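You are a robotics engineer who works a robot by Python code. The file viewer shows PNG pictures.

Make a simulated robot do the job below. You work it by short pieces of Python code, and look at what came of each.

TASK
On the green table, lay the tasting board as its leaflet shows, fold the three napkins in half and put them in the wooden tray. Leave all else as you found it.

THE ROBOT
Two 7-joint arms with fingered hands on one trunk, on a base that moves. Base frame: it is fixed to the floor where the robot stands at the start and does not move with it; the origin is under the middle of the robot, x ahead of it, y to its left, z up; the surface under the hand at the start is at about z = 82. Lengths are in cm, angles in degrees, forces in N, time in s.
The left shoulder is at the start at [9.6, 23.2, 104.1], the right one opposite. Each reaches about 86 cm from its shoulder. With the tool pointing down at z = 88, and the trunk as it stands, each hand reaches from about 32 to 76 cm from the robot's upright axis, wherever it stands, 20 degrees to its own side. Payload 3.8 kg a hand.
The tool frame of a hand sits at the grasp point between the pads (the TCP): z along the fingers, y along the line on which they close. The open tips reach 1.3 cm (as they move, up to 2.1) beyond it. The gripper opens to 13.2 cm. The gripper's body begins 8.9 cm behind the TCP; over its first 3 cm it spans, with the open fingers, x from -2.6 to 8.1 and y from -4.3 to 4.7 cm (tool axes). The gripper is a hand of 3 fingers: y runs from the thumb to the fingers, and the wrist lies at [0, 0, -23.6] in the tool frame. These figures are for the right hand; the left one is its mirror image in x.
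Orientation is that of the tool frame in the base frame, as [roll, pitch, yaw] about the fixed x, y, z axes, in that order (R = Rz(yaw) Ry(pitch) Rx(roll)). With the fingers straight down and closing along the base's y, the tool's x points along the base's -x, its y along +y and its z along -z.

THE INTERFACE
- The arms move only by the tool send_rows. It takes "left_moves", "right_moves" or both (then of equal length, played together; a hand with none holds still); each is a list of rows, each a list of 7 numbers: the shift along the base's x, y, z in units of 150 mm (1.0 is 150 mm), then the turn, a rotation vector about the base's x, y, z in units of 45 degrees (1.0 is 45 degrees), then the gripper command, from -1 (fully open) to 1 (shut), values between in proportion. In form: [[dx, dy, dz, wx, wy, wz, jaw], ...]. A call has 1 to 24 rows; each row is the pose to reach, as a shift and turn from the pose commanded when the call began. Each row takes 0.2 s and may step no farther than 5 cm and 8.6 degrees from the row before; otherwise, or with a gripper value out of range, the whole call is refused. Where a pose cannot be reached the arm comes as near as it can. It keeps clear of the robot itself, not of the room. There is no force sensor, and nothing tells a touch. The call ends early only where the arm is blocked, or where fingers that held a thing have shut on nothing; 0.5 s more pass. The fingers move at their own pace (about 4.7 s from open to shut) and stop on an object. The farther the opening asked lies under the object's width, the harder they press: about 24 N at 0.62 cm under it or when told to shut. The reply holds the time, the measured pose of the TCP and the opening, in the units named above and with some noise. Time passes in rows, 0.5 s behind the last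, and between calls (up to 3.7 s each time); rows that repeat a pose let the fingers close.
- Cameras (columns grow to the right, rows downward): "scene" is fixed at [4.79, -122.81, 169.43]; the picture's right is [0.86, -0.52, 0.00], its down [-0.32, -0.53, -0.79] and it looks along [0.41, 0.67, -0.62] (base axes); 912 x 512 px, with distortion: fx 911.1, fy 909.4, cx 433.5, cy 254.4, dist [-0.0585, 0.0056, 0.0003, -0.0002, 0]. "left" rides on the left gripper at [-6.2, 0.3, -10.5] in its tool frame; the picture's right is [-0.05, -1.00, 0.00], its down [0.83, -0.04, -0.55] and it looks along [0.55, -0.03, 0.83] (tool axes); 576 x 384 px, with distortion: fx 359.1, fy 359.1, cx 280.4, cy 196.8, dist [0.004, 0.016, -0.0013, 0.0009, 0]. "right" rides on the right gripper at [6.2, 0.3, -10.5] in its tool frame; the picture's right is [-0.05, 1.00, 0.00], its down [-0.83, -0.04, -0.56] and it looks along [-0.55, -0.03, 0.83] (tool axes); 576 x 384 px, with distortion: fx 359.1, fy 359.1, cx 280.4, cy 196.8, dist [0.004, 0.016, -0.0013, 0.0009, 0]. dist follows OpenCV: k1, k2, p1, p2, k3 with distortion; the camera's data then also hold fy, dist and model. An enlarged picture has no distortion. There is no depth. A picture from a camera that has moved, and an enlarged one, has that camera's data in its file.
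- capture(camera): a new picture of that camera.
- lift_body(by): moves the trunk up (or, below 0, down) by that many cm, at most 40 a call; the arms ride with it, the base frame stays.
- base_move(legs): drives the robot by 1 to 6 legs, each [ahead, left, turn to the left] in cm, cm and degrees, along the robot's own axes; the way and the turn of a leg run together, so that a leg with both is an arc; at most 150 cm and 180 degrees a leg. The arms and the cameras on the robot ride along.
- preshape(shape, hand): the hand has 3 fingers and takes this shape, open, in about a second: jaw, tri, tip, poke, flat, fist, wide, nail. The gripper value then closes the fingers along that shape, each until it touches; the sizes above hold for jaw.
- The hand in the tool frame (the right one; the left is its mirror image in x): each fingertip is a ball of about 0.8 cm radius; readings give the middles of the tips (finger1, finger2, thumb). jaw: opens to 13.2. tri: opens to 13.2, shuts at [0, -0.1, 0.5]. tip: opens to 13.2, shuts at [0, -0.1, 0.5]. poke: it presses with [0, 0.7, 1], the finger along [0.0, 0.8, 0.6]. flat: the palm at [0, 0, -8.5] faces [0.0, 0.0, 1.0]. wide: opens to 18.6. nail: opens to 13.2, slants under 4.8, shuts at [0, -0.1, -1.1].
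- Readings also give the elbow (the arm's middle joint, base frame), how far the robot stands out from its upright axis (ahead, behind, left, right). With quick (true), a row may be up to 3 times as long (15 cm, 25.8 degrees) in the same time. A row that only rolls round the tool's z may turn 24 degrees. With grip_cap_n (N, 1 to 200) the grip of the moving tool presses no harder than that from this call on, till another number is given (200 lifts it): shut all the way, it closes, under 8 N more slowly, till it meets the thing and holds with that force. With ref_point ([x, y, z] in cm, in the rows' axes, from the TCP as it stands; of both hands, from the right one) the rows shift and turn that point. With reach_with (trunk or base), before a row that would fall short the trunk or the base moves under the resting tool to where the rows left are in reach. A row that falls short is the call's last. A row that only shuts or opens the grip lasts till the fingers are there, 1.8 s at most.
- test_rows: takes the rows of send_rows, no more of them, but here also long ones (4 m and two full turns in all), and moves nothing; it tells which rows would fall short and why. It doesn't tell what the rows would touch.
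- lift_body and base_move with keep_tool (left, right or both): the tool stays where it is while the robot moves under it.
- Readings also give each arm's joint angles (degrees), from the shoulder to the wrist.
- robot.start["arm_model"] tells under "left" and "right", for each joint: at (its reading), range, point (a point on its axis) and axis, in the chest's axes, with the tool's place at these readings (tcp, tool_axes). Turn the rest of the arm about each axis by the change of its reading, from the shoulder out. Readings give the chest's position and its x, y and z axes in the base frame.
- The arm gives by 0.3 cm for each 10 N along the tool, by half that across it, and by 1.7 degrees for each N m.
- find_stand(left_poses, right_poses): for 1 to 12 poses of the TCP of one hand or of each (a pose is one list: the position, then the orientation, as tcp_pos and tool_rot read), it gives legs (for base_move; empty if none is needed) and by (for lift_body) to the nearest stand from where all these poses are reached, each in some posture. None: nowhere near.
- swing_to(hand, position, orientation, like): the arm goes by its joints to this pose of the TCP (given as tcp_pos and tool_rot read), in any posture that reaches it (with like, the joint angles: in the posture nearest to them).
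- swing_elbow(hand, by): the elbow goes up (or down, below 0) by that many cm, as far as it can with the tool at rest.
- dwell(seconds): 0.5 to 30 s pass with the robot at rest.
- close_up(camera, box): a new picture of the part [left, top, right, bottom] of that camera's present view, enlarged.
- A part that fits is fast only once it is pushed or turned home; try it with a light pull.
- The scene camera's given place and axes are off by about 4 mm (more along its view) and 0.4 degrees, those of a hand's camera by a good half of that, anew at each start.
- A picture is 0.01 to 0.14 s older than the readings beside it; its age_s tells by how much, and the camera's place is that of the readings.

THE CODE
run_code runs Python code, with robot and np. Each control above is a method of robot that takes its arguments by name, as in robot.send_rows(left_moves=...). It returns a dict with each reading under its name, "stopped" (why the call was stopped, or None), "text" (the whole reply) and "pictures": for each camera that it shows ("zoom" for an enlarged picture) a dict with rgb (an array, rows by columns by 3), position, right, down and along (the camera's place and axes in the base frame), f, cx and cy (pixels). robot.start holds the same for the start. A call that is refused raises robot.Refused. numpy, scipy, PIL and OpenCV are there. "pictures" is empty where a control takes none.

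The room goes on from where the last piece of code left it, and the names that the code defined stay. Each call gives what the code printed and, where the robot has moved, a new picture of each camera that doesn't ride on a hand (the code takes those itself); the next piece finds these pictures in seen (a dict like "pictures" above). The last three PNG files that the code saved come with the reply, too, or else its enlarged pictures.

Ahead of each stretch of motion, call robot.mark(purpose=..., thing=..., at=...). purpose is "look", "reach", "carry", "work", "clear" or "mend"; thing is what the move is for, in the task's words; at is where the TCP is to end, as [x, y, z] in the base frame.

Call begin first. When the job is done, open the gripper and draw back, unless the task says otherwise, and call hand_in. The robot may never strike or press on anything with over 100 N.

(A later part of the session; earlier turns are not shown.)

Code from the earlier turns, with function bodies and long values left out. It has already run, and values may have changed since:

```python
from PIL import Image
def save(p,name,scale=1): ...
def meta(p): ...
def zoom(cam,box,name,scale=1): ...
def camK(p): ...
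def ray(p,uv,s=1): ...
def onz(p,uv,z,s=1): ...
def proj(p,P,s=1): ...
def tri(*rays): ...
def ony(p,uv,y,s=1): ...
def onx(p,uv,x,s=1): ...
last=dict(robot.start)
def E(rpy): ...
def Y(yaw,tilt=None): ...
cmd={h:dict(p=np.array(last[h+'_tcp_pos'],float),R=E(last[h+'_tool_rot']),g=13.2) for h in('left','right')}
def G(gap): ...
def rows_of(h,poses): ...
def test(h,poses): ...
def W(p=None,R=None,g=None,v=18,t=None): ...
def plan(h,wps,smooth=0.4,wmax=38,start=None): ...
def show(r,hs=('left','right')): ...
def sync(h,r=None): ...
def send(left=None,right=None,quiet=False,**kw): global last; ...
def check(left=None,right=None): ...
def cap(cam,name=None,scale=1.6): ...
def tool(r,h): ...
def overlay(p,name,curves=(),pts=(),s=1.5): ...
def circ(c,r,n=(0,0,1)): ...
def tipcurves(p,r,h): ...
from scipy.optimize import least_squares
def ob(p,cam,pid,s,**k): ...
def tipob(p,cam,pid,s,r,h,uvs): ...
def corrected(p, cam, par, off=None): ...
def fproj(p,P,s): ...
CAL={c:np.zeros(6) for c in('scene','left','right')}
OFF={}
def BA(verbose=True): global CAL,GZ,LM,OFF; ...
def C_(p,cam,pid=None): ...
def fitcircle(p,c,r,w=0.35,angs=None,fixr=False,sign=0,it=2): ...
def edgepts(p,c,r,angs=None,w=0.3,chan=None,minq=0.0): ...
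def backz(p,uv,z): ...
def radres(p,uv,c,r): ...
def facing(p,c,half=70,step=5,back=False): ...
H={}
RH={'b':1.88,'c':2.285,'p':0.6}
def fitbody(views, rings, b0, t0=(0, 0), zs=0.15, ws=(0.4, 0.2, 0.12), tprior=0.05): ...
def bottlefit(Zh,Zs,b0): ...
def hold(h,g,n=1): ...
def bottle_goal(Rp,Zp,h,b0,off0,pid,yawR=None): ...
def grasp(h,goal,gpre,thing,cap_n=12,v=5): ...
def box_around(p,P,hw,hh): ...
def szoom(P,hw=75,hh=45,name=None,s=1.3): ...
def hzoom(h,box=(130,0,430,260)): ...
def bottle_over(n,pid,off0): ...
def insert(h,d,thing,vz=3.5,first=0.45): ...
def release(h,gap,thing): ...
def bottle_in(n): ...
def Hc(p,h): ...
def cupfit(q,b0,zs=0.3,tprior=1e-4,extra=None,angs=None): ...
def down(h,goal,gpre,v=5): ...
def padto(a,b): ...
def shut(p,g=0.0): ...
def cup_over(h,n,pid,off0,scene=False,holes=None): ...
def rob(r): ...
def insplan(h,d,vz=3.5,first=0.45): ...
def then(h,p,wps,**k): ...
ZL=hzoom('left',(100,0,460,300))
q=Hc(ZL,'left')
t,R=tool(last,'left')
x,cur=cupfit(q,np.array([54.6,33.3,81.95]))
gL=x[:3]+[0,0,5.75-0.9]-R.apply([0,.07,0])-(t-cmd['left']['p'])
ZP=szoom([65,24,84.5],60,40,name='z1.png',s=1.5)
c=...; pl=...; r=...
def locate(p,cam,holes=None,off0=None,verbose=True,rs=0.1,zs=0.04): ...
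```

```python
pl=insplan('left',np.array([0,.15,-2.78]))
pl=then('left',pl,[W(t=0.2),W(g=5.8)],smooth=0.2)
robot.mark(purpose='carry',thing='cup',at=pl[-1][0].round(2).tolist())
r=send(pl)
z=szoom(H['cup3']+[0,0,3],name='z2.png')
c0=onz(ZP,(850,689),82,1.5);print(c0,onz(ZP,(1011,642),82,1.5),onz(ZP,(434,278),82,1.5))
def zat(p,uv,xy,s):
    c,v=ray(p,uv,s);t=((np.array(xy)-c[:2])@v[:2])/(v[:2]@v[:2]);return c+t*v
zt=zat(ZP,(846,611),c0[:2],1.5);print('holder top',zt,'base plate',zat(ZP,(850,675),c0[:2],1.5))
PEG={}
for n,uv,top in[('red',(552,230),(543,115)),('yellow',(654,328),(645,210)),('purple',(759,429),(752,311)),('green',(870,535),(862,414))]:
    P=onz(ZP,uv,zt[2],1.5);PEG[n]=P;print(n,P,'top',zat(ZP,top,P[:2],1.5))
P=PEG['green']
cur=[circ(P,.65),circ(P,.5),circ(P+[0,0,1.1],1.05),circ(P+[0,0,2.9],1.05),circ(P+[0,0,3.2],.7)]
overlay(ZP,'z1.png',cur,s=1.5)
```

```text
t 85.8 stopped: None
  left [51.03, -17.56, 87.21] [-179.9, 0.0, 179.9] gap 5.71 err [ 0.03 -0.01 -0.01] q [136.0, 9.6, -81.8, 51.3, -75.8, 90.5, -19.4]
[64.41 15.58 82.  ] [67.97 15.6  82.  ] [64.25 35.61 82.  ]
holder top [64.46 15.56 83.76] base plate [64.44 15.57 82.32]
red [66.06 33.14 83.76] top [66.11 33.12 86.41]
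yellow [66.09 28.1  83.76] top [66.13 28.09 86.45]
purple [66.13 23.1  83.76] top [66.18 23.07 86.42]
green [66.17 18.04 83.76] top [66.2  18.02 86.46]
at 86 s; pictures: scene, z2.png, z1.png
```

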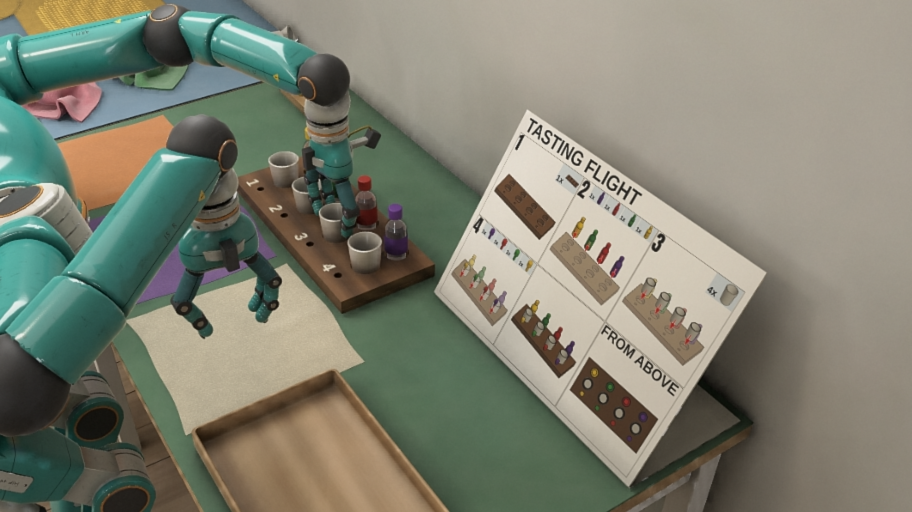

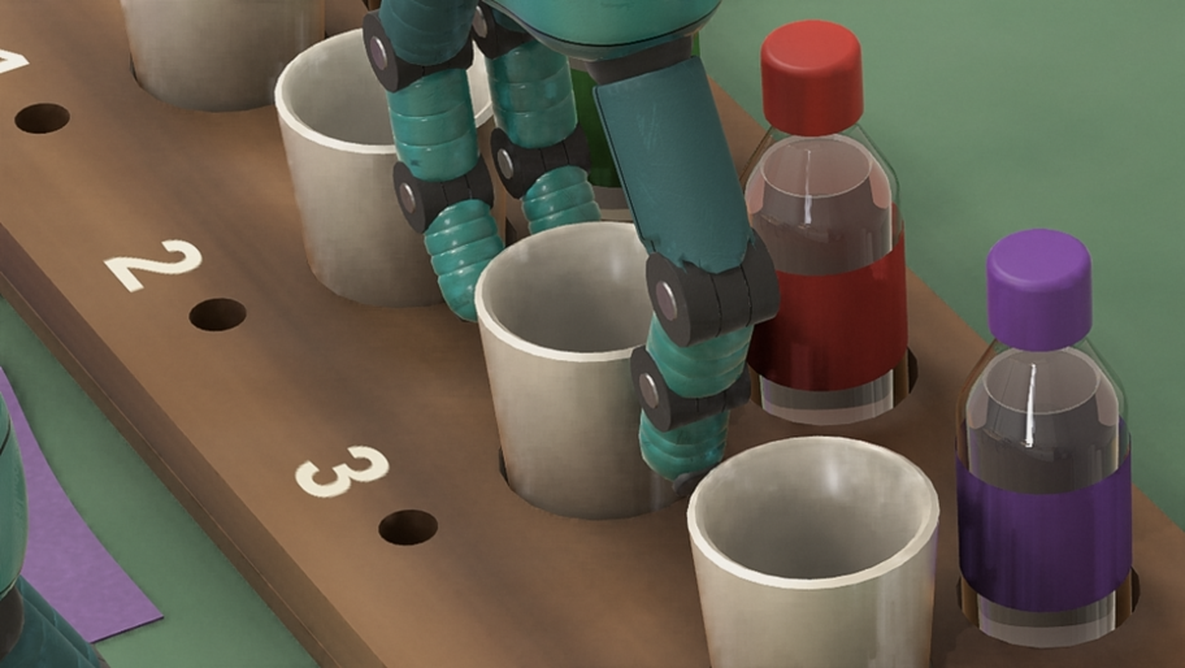

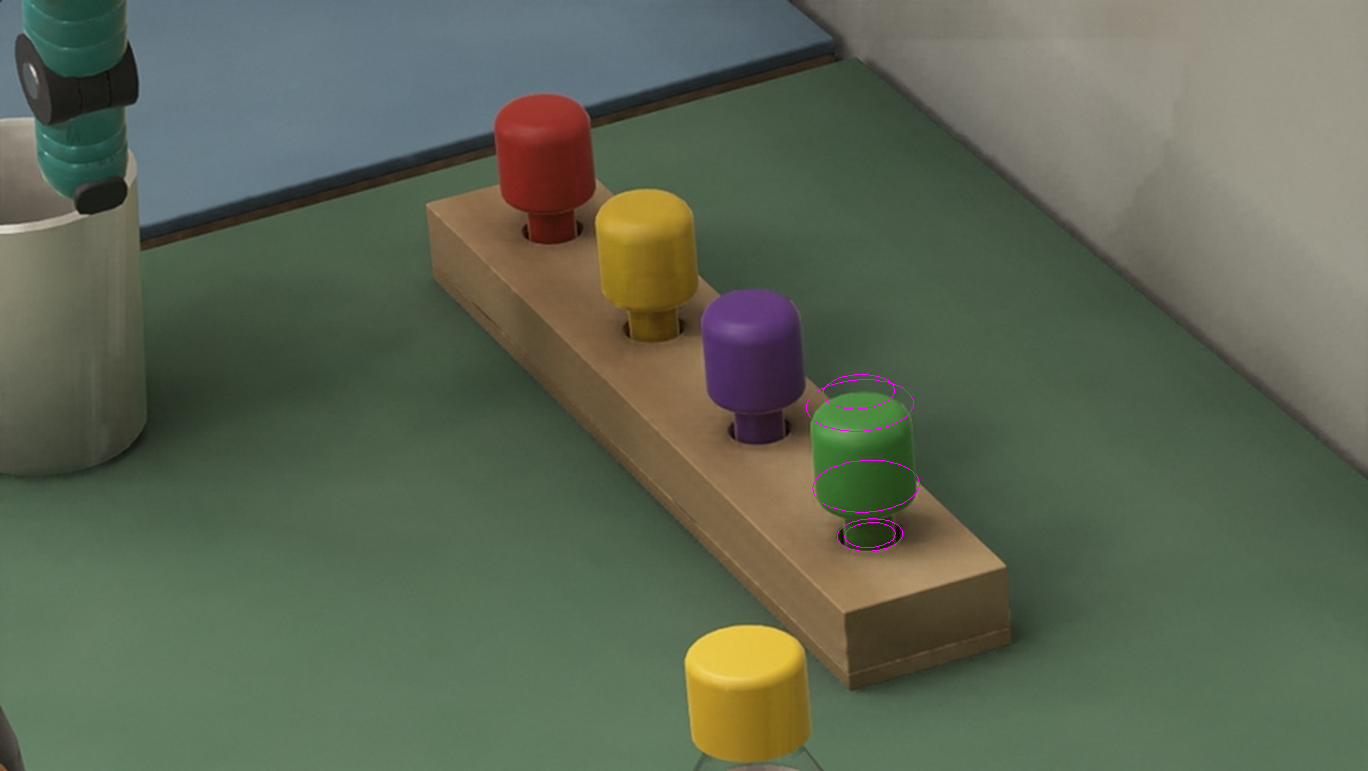

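```python
c=cmd['left']['p']
tg=np.r_[PEG['yellow'][:2]-[.2,.45],88.6]
pl=plan('left',[W(c+[0,0,5.2],v=10),W((50.3,5,94.3),195,4.2,v=21),W(np.r_[tg[:2],91],235,3.6,v=21),W(tg,v=6)])
if check(pl):
    robot.mark(purpose='reach',thing='yellow peg',at=tg.round(2).tolist())
    r=send(pl)
    ZL=hzoom('left',(160,60,400,260));save(ZL,'z1.png',2)
    z=szoom([66,28,86],60,40,name='z2.png')
```

```text
t 89.9 stopped: None
  left [65.85, 27.72, 88.56] [179.8, -0.1, -125.1] gap 3.4 err [-0.04  0.07 -0.04] q [125.1, 60.3, -85.6, 58.5, -77.2, 92.9, -9.5]
at 90 s; pictures: scene, z1.png, z2.png
```

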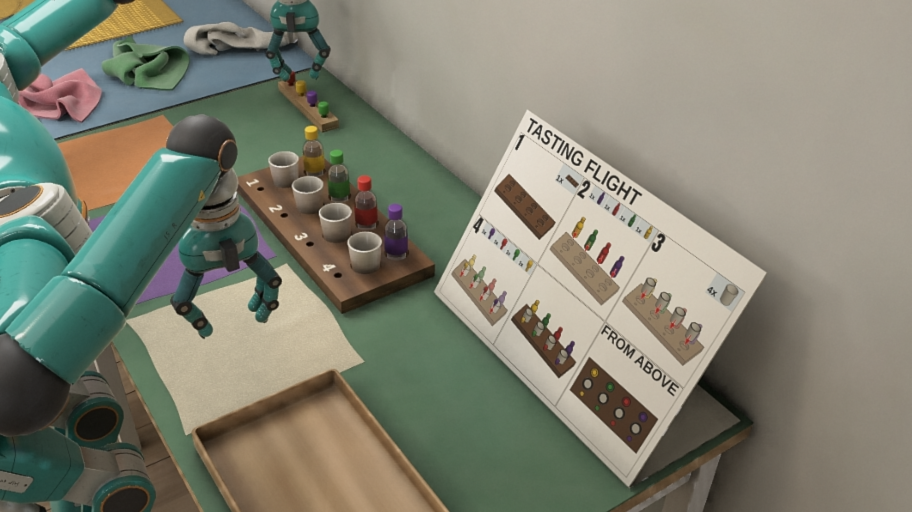

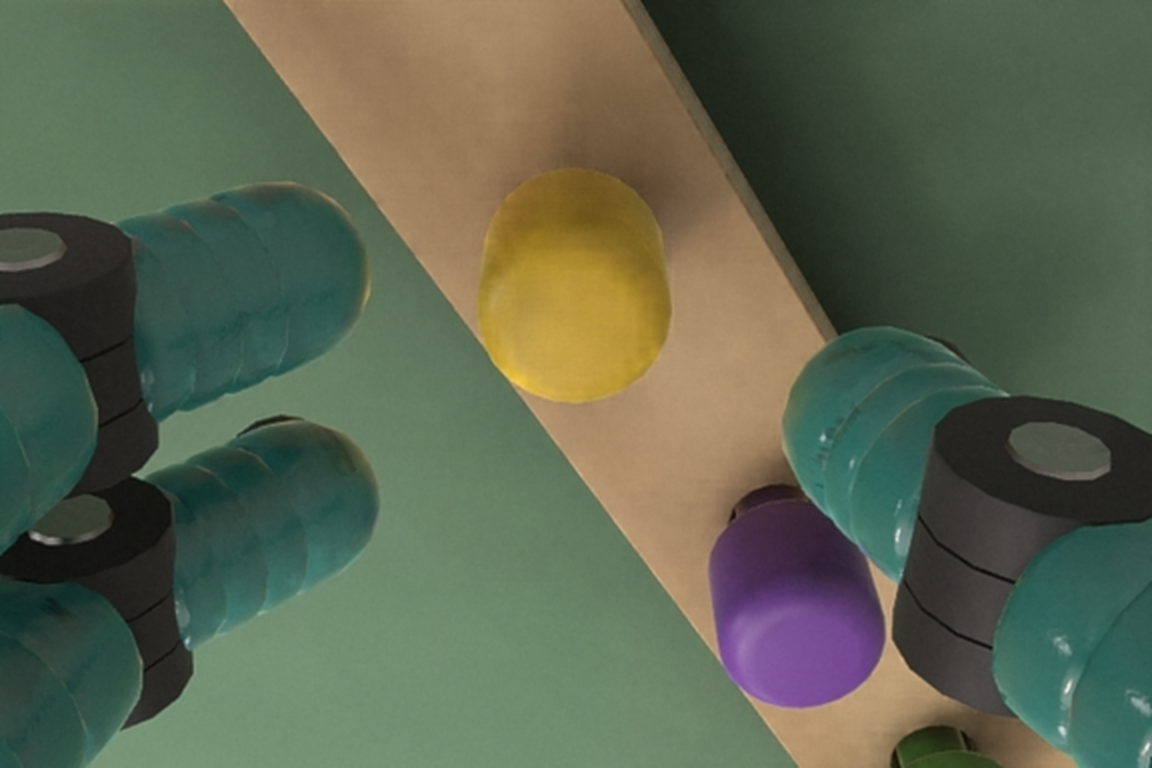

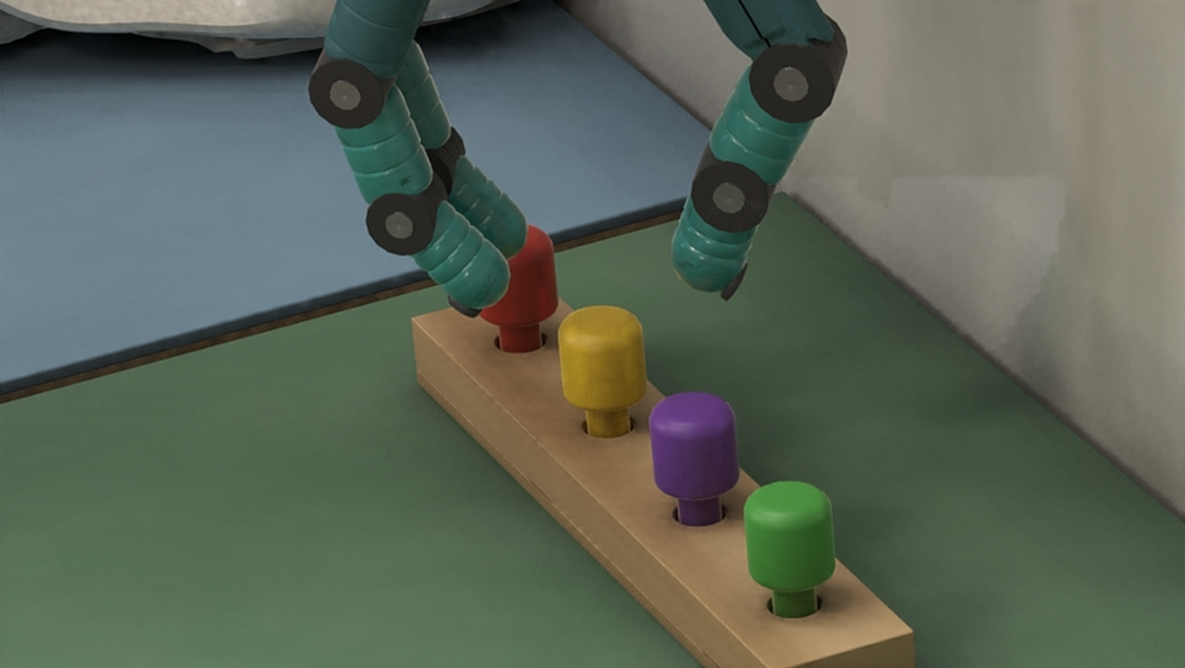

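```python
def pegrings(q,b0,i=0): return [(i,2.42,0.97,facing(q,b0,75)),(i,3.98,0.97,facing(q,b0,85,back=True))]
q=Hc(ZL,'left');t,R=tool(last,'left');b0=np.array([65.9,27.75,82.25])
x,cur=fitbody([q],pegrings(q,b0),b0,zs=0.05,tprior=1e-4,ws=(.3,.15,.1))
b1=x[:3]+[0.04,-5.02,0]
x2,cur2=fitbody([q],[(0,3.98,0.97,facing(q,b1,85,back=True))],b1,zs=0.05,tprior=1e-4,ws=(.3,.15,.1))
overlay(q,'z1.png',cur+cur2,s=2)
gL=x[:3]+[0,0,3.2+0.5]-R.apply([0,.17,0])-(t-cmd['left']['p']);print(gL,cmd['left']['p'])
# scene cross-check: tips against the peg
tips=[t+R.apply(f) for f in last['left_fingertips']]
print([proj(z,p,1.3) for p in tips],proj(z,x[:3]+[0,0,4.17],1.3),proj(z,PEG['yellow']+[0,0,2.69],1.3))
```

```text
bottom [65.91 27.81 82.34] tilt deg [-0.  0.] inl 65 69
bottom [65.94 22.84 82.33] tilt deg [0. 0.] inl 34 38
[66.09 27.65 86.08] [65.89 27.65 88.6 ]
[array([494.07, 245.22]), array([472.89, 290.99]), array([705.64, 269.03])] [596.95 328.08] [599.13 323.66]
at 90 s; pictures: z1.png
```

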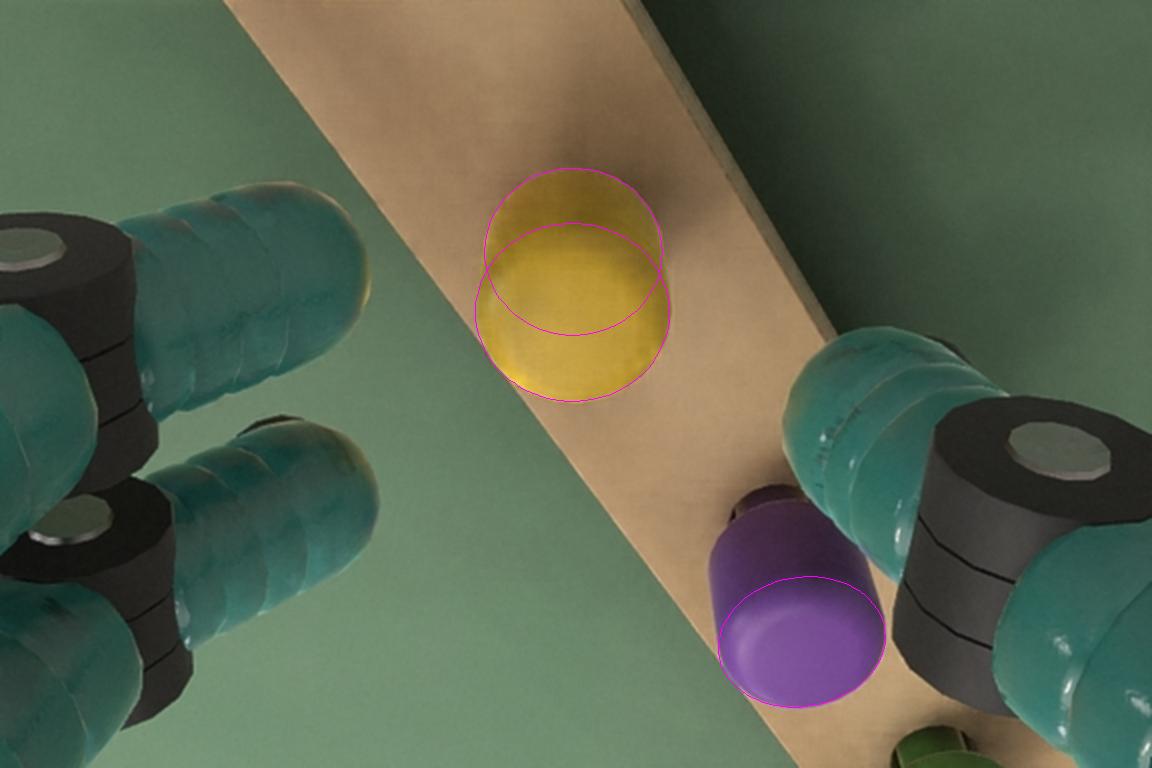

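```python
def peg_carry(n,thing,off=(.25,.25),yaw=197,via=None,hz=88.5):
    c=cmd['left']['p'];tg=np.r_[H[n][:2]-off-Y(yaw).apply([0,.17,0])[:2],hz]
    wp=[W(c+[0,0,2.6],v=5),W(c+[-2.5,-1,6],v=14),W((47.5,10,93),yaw+3,v=22)]
    if tg[1]<-3: wp+=[W((45.3,2,92.8),yaw,v=22)]
    wp+=[W(np.r_[tg[0]-.2,tg[1]+1.0,92.3],yaw,v=20),W(tg+[0,0,1.6],v=9),W(tg,v=4)]
    pl=plan('left',wp)
    if check(pl):
        robot.mark(purpose='carry',thing=thing,at=tg.round(2).tolist())
        return send(pl)
r=grasp('left',[66.06,27.68,86.1],2.8,'yellow peg',cap_n=10)
if not r['stopped'] and 0.9<r['left_finger_gap']<1.8:
    r=peg_carry('peg1','yellow peg')
    L14=cap('left','l.png');ZL=hzoom('left',(190,60,370,240));save(ZL,'z1.png',2)
    ZS=szoom(H['peg1']+[0,0,2],45,30,name='z2.png',s=1.5)
```

```text
t 92.6 stopped: None
  left [66.02, 27.63, 86.12] [179.9, -0.1, -125.1] gap 1.19 err [-0.04 -0.05  0.02] q [122.7, 60.1, -85.8, 59.4, -77.7, 90.3, -9.1]
[[-1.16, 1.06, 0.46], [1.13, 1.37, 0.52], [-0.03, -1.37, 0.27]]
t 96.5 stopped: None
  left [45.76, 0.07, 88.53] [-179.9, 0.0, -162.8] gap 1.16 err [-0.   -0.05  0.03] q [133.7, 45.9, -82.5, 102.1, -73.3, 86.1, 11.7]
at 96 s; pictures: scene, l.png, z1.png, z2.png
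```

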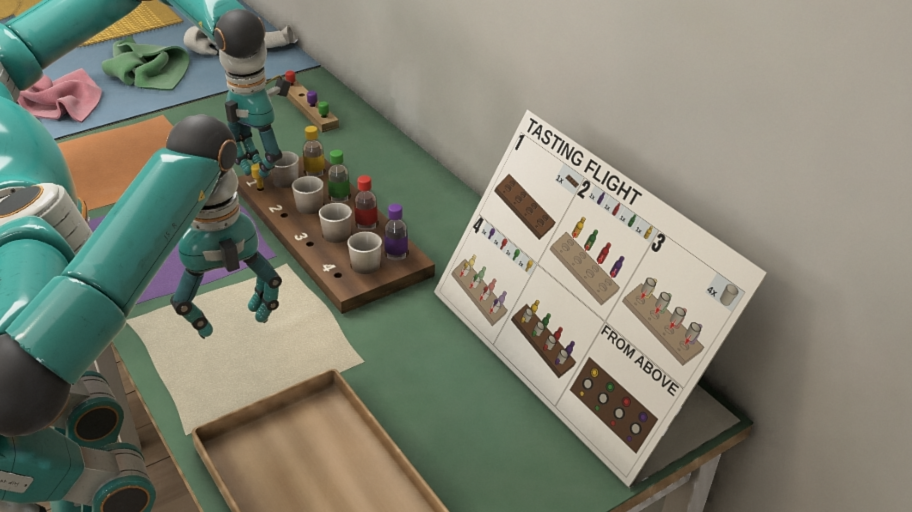

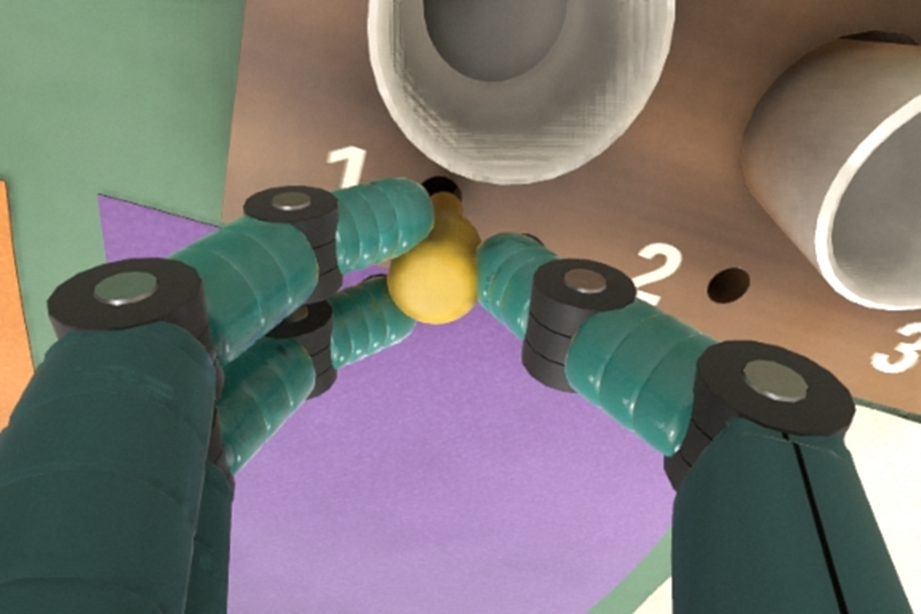

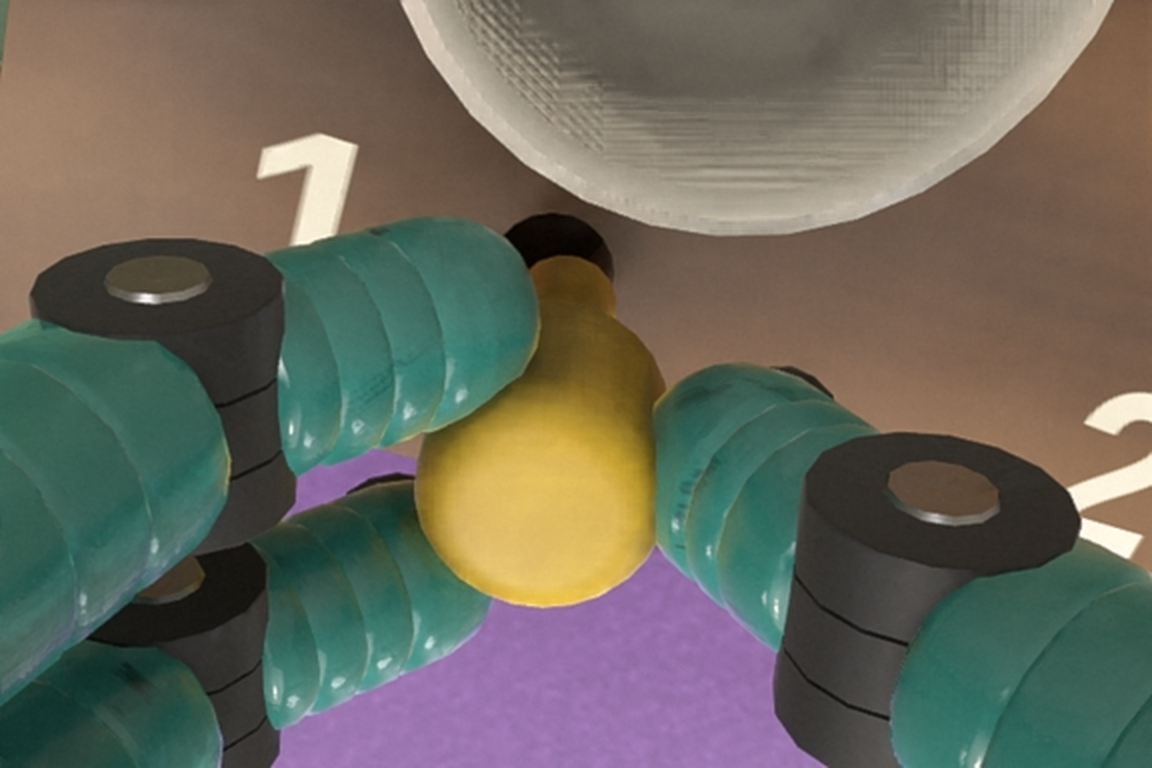

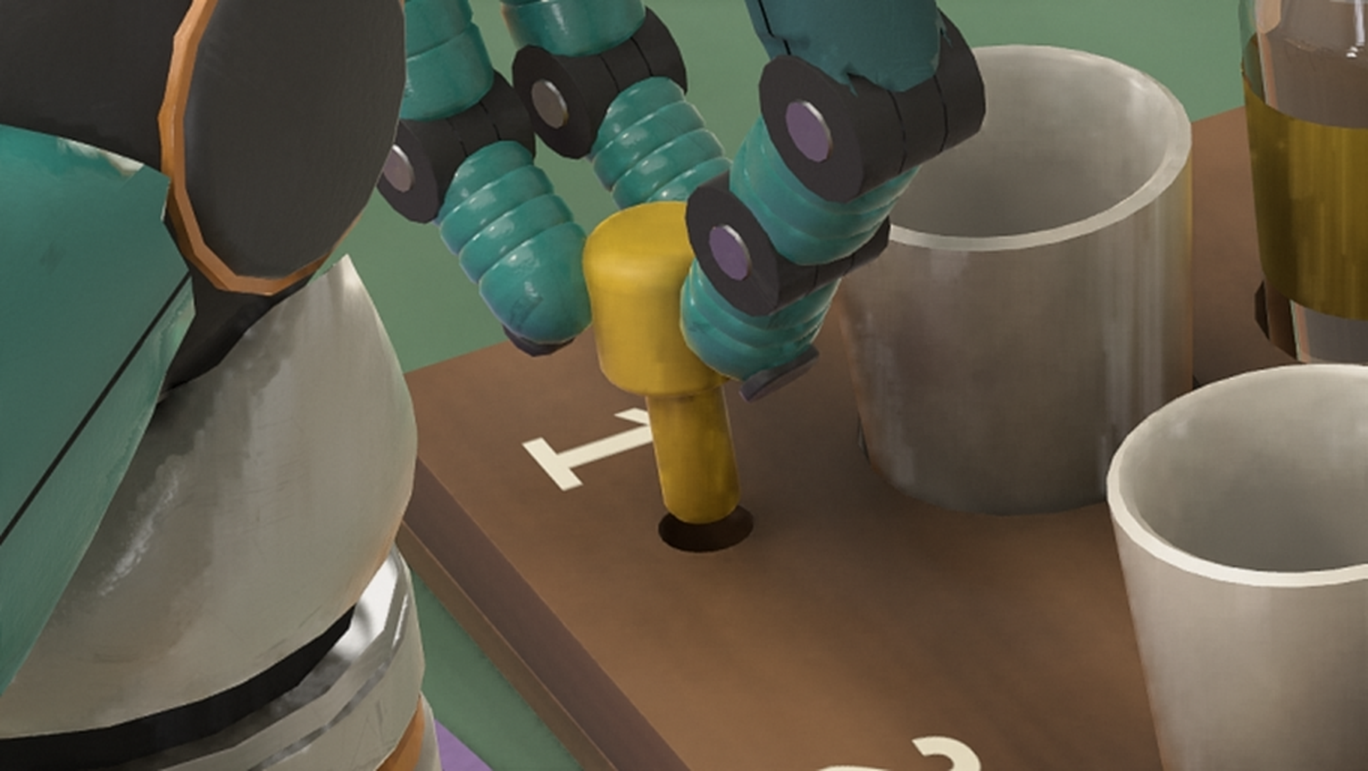

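```python
def pegfit(n,Lp,ZL,ZS,pid,off0,tipH,topH,tipS,topS,sH=2,sS=1.5,others=()):
    o=locate(Lp,'left',off0=np.array(off0,float),holes=list(others),zs=.06) if others else np.array(off0,float)
    OFF[pid]=o
    q=C_(ZL,'left',pid)
    e=edgepts(q,H[n],.6,facing(q,H[n],60),w=.15)
    s=least_squares(lambda d:radres(q,e,H[n]+[d[0],d[1],0],.6),[0,0],loss='cauchy',f_scale=.02);print('hole resid',s.x)
    o=o.copy();o[:2]-=s.x;OFF[pid]=o;q=C_(ZL,'left',pid)
    tip,e1=tri(ray(q,tipH,sH),ray(ZS,tipS,sS));top,e2=tri(ray(q,topH,sH),ray(ZS,topS,sS));print(tip,e1,top,e2)
    tl=(top-tip)[:2]/(top-tip)[2]
    rings=[(0,0.12,.47,facing(q,tip,60)),(0,3.98,.97,facing(q,tip,80,back=True)),(1,0.12,.47,facing(ZS,tip,80)),(1,2.42,.97,facing(ZS,tip,90)[:22]),(1,3.98,.97,facing(ZS,tip,90,back=True)[16:])]
    x,cur=fitbody([q,ZS],rings,tip-[0,0,.12],t0=tl,zs=.2,tprior=.3,ws=(.15,.1,.07))
    cur+=[circ(H[n],.6)]
    overlay(q,'z1.png',cur,s=2);overlay(ZS,'z2.png',cur,s=1.5);print('hole',H[n]);return x
x=pegfit('peg1',L14,ZL,ZS,'L14',[.25,.28,.12,0,0,0],(568,298),(538,495),(700,500),(662,245),others=['peg2',('peg1',np.arange(-45,75,5))])
```

```text
off [ 0.25  0.27  0.12 -0.   -0.   -0.01] holes ['peg2', 'peg1'] inliers 86 of 90
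hole resid [-0.01 -0.01]
[45.91  0.35 84.78] [0.02159142771895356, 0.021591427718926037] [45.87  0.54 88.64] [0.027968530855279408, 0.027968530855272563]
bottom [45.92  0.31 84.64] tilt deg [-2.53  2.79] inl 121 137
hole [45.96  0.53 84.29]
at 96 s; pictures: z1.png, z2.png
```

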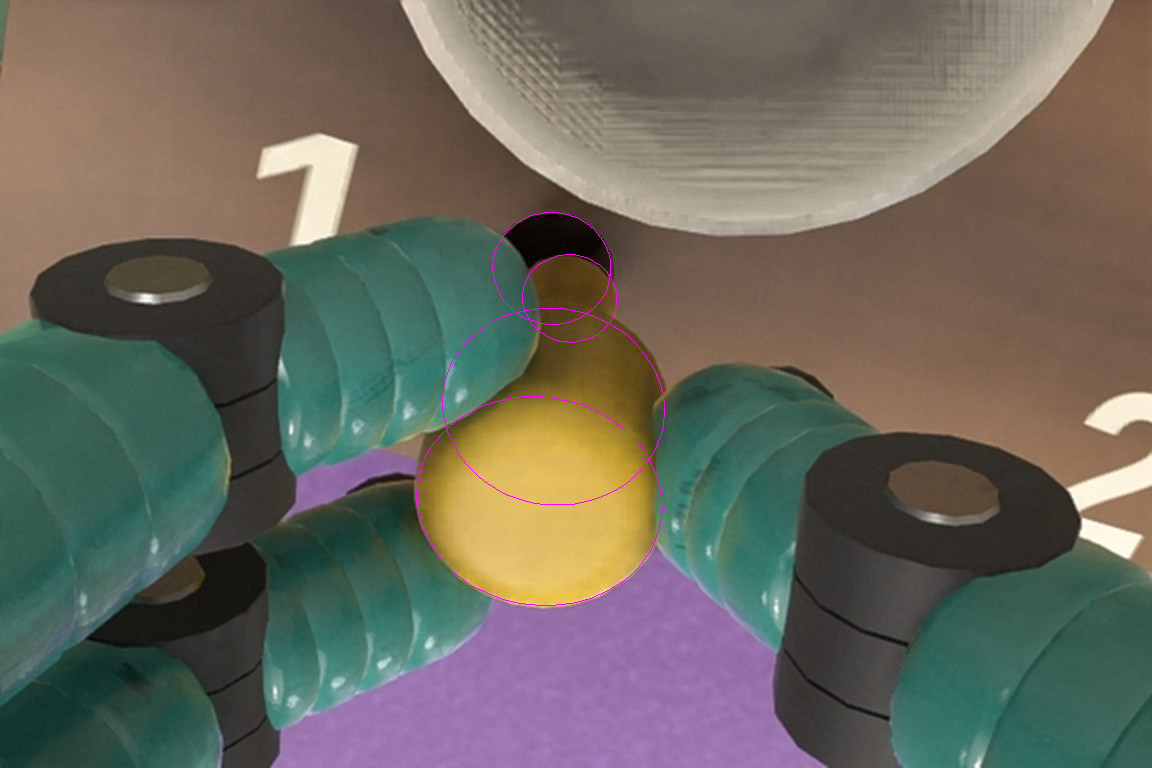

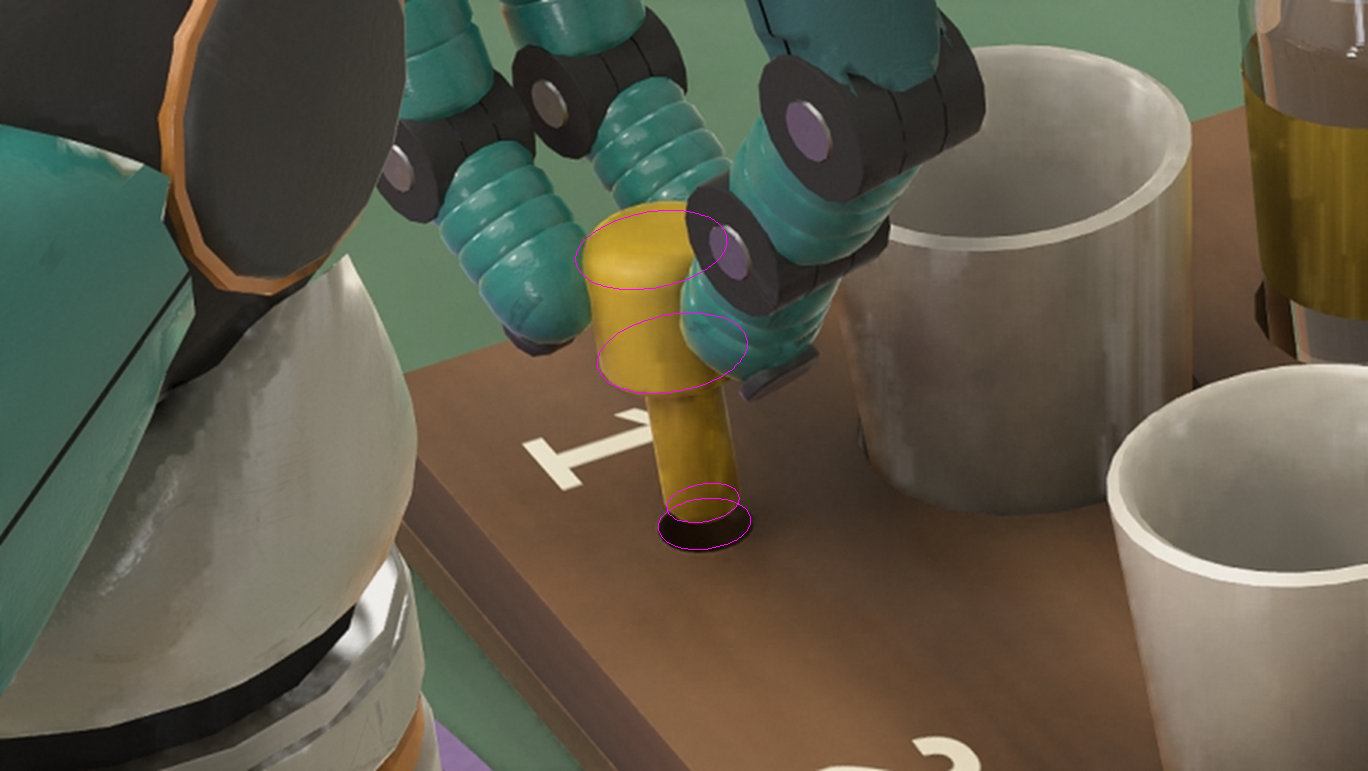

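```python
def peg_insert(n,x,thing,floor=82.72):
    c=cmd['left']['p'];tl=x[3:]
    d0=np.r_[H[n][:2]+0.5*tl-x[:2],0]
    d1=np.r_[H[n][:2]-0.9*tl-x[:2],floor-x[2]]
    robot.mark(purpose='carry',thing=thing,at=(c+d1).round(2).tolist())
    pl=plan('left',[W(c+d0+[0,0,-.05],t=0.35),W(c+d1,v=2.5)])
    r=send(pl);print(r['left_fingertips'])
    z=szoom(H[n]+[0,0,2],45,30)
    overlay(z,'z2.png',[circ(H[n],.6),circ(np.r_[H[n][:2],floor+2.42],.97)],s=1.3);return r
x[3]=np.radians(-2)
r=peg_insert('peg1',x,'yellow peg')
```

```text
t 98.4 stopped: None
  left [45.84, 0.28, 86.56] [-179.8, 0.0, -162.8] gap 1.09 err [-0.   -0.01 -0.02] q [131.8, 45.9, -83.4, 103.1, -75.3, 84.5, 12.1]
[[-1.16, 1.06, 0.46], [1.13, 1.37, 0.52], [0.03, -1.23, 0.38]]
at 98 s; pictures: scene, z2.png
```

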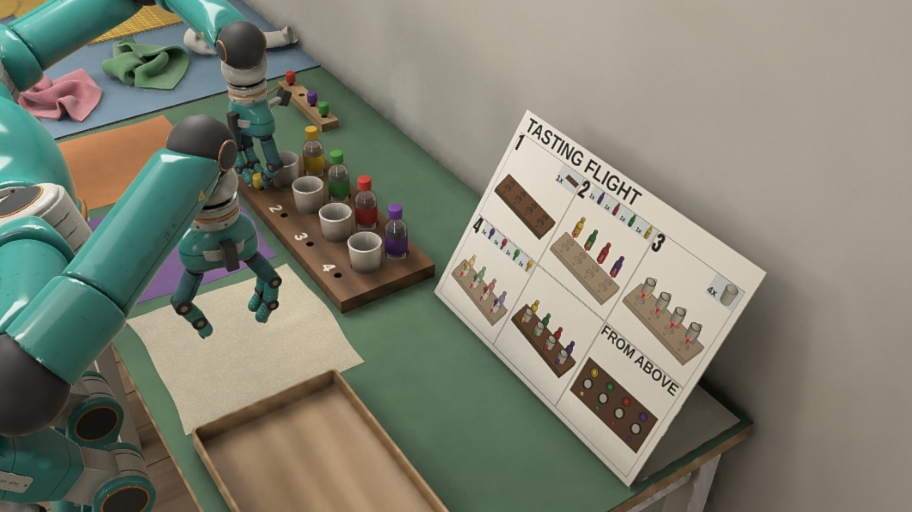

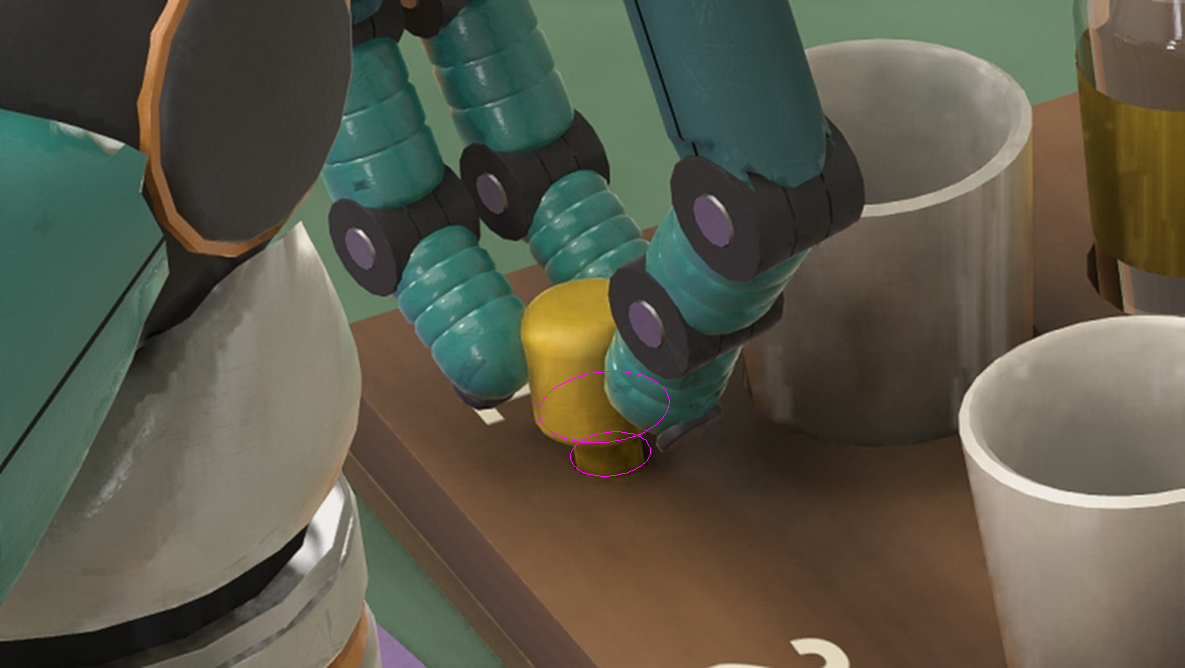

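```python
def peg_next(prev,name,n):
    release('left',3.4,prev+' peg')
    c=cmd['left']['p'];tg=np.r_[PEG[name][:2]+[-.18,-.29]+[.14,-.10],88.5]
    wp=[W(c+[0,0,3.0],v=9),W((c[0]-.2,c[1]+2,92),v=16)]
    if c[1]<-3: wp+=[W((45.5,2,92.6),v=23)]
    wp+=[W((48,10,92.6),205,v=23),W(np.r_[tg[:2],90.5],235,v=23),W(tg,v=6)]
    pl=plan('left',wp)
    if check(pl):
        robot.mark(purpose='reach',thing=name+' peg',at=tg.round(2).tolist())
        r=send(pl)
        ZL=hzoom('left',(160,60,400,260))
        q=Hc(ZL,'left');t,R=tool(last,'left');b0=np.r_[PEG[name][:2]+[-.18,-.29],82.33]
        x,cur=fitbody([q],pegrings(q,b0),b0,zs=0.03,tprior=1e-4,ws=(.3,.15,.1));overlay(q,'z1.png',cur,s=1.6)
        gL=x[:3]+[0,0,3.7]-R.apply([0,.17,0])-0.5*(t-cmd['left']['p']);print(gL,cmd['left']['p'])
        z=szoom(H[n]+[0,0,2],45,30);overlay(z,'z2.png',[circ(H[n],.6),circ(np.r_[H[n][:2],82.72+2.42],.97)],s=1.3)
        return gL
gL=peg_next('yellow','green','peg1')
```

```text
t 102.5 stopped: None
  left [66.15, 17.69, 88.47] [-179.9, 0.1, -125.3] gap 3.4 err [ 0.02  0.04 -0.03] q [127.6, 50.0, -85.9, 57.4, -76.6, 92.1, -0.2]
bottom [65.95 17.81 82.22] tilt deg [ 0. -0.] inl 67 69
[66.08 17.69 85.93] [66.13 17.65 88.5 ]
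at 103 s; pictures: scene, z1.png, z2.png
```

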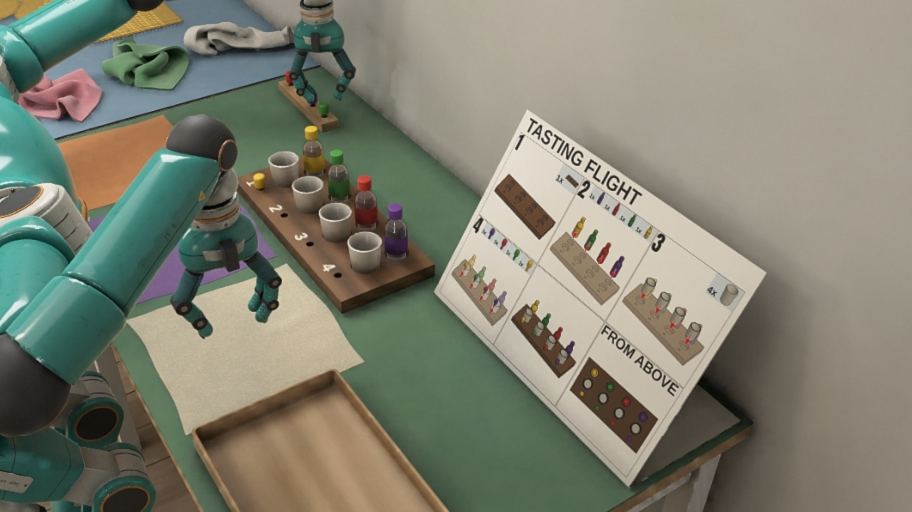

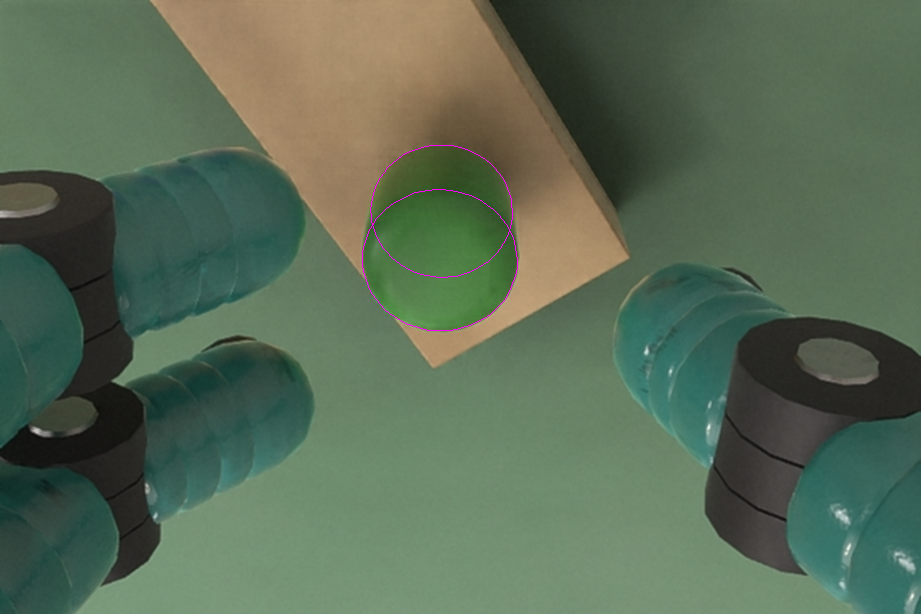

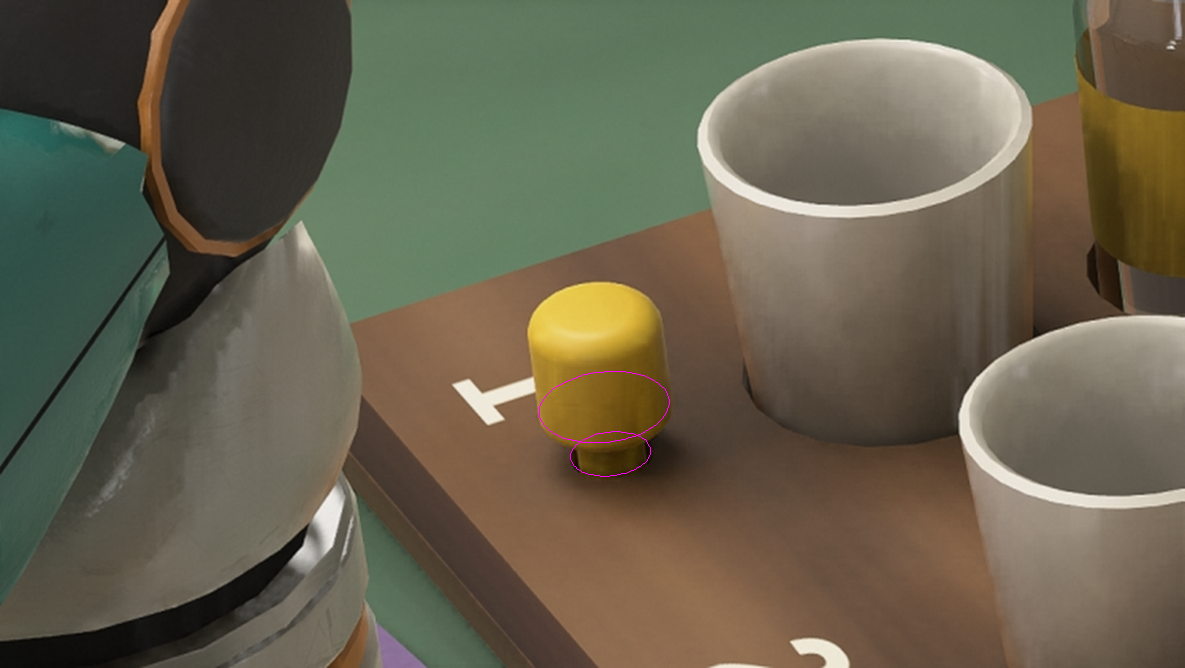

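```python
r=grasp('left',gL+[0,0,.07],2.8,'green peg',cap_n=10)
if not r['stopped'] and 0.9<r['left_finger_gap']<1.8:
    r=peg_carry('peg2','green peg',off=(.22,.12),hz=88.6)
    Lp=cap('left');ZL=hzoom('left',(190,60,370,240));save(ZL,'z1.png',2)
    ZS=szoom(H['peg2']+[0,0,2],45,30,name='z2.png',s=1.5)
```

```text
t 105.1 stopped: None
  left [66.07, 17.7, 86.03] [-179.9, 0.1, -125.3] gap 0.99 err [-0.01  0.01  0.03] q [125.4, 50.2, -86.2, 59.2, -77.4, 89.6, 0.7]
[[-1.27, 1.18, 0.4], [1.2, 1.21, 0.5], [-0.01, -1.27, 0.35]]
t 109.2 stopped: None
  left [46.1, -8.81, 88.57] [180.0, -0.2, -163.0] gap 0.99 err [-0.01 -0.02 -0.03] q [136.5, 30.3, -83.1, 86.5, -72.4, 86.5, 11.8]
at 109 s; pictures: scene, z1.png, z2.png
```

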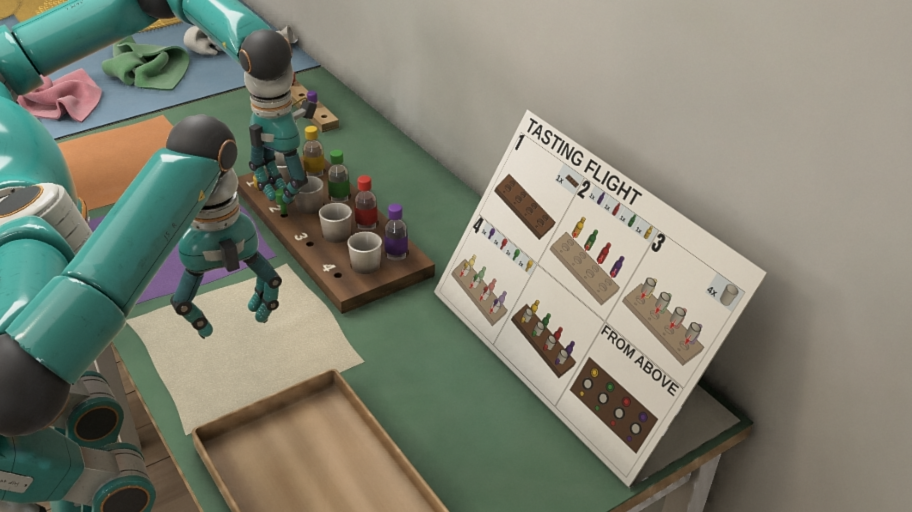

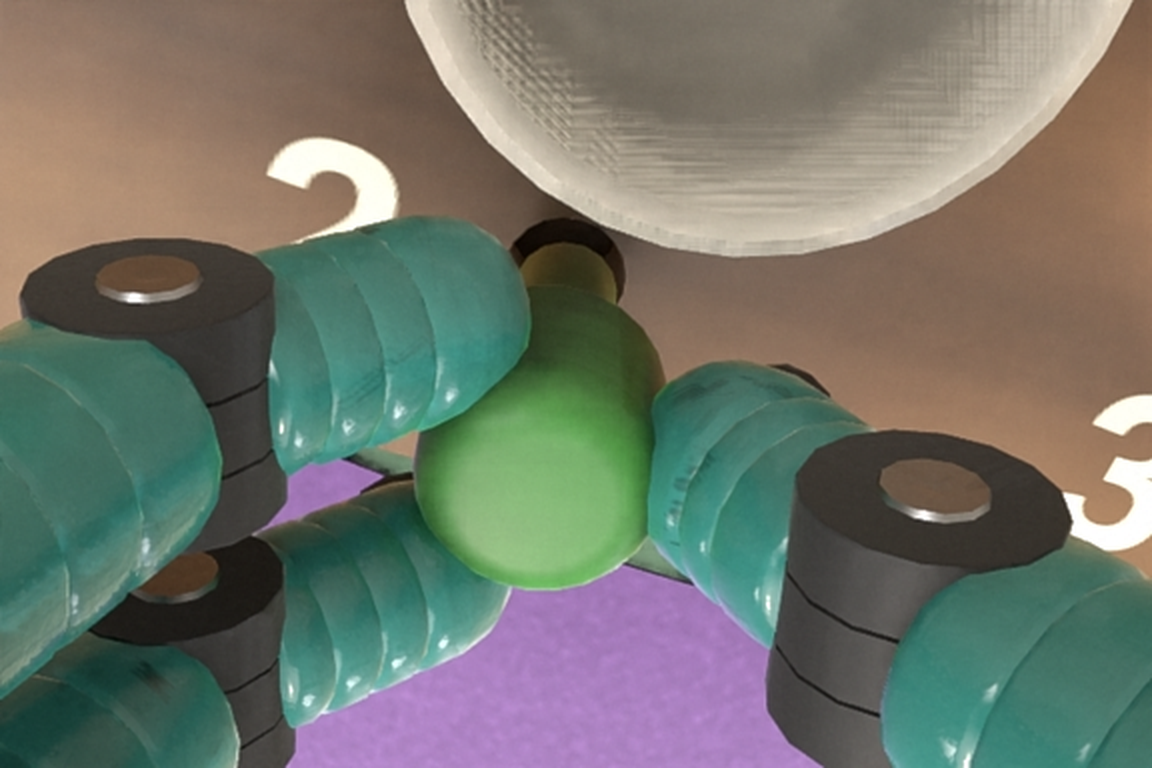

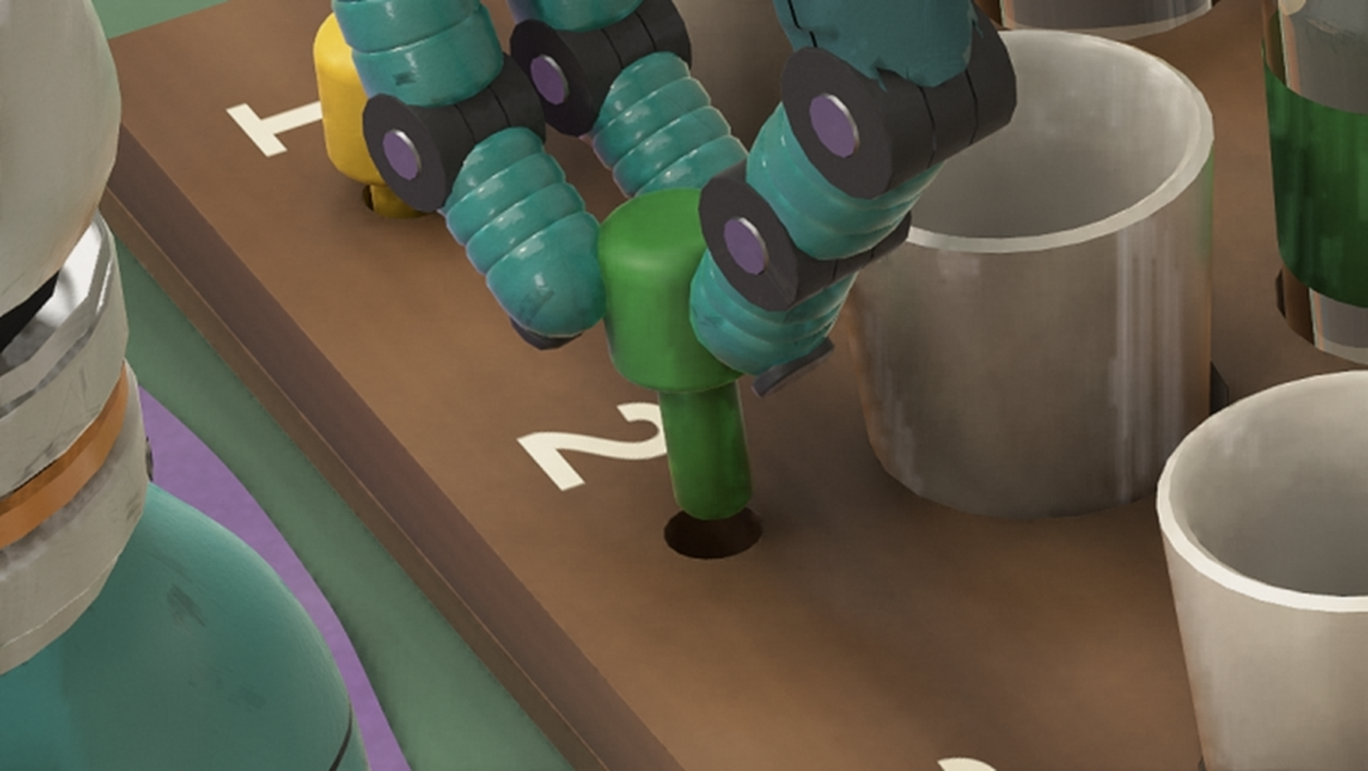

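```python
x=pegfit('peg2',Lp,ZL,ZS,'L15',[.27,.22,.12,0,0,0],(568,285),(535,482),(712,496),(677,235),others=['peg3',('peg2',np.arange(-45,75,5))])
Image.open('z2.png').save('z3.png')
if np.linalg.norm(x[:2]-H['peg2'][:2])<0.25 and 84.6<x[2]<85.1:
    r=peg_insert('peg2',x,'green peg')
```

```text
off [ 0.25  0.21  0.13 -0.    0.    0.01] holes ['peg3', 'peg2'] inliers 81 of 90
hole resid [ 0.02 -0.04]
[46.32 -8.5  84.77] [0.004687431913958696, 0.004687431913950975] [46.28 -8.31 88.65] [0.061385481003648316, 0.0613854810036536]
bottom [46.34 -8.56 84.64] tilt deg [-2.3   3.57] inl 101 137
hole [46.28 -8.51 84.29]
t 111.2 stopped: None
  left [46.09, -8.78, 86.67] [180.0, -0.2, -163.0] gap 0.99 err [ 0.01  0.03 -0.01] q [134.9, 30.1, -84.1, 87.5, -74.0, 84.9, 12.4]
[[-1.27, 1.18, 0.4], [1.2, 1.21, 0.5], [-0.01, -1.27, 0.35]]
at 111 s; pictures: scene, z1.png, z3.png, z2.png
```

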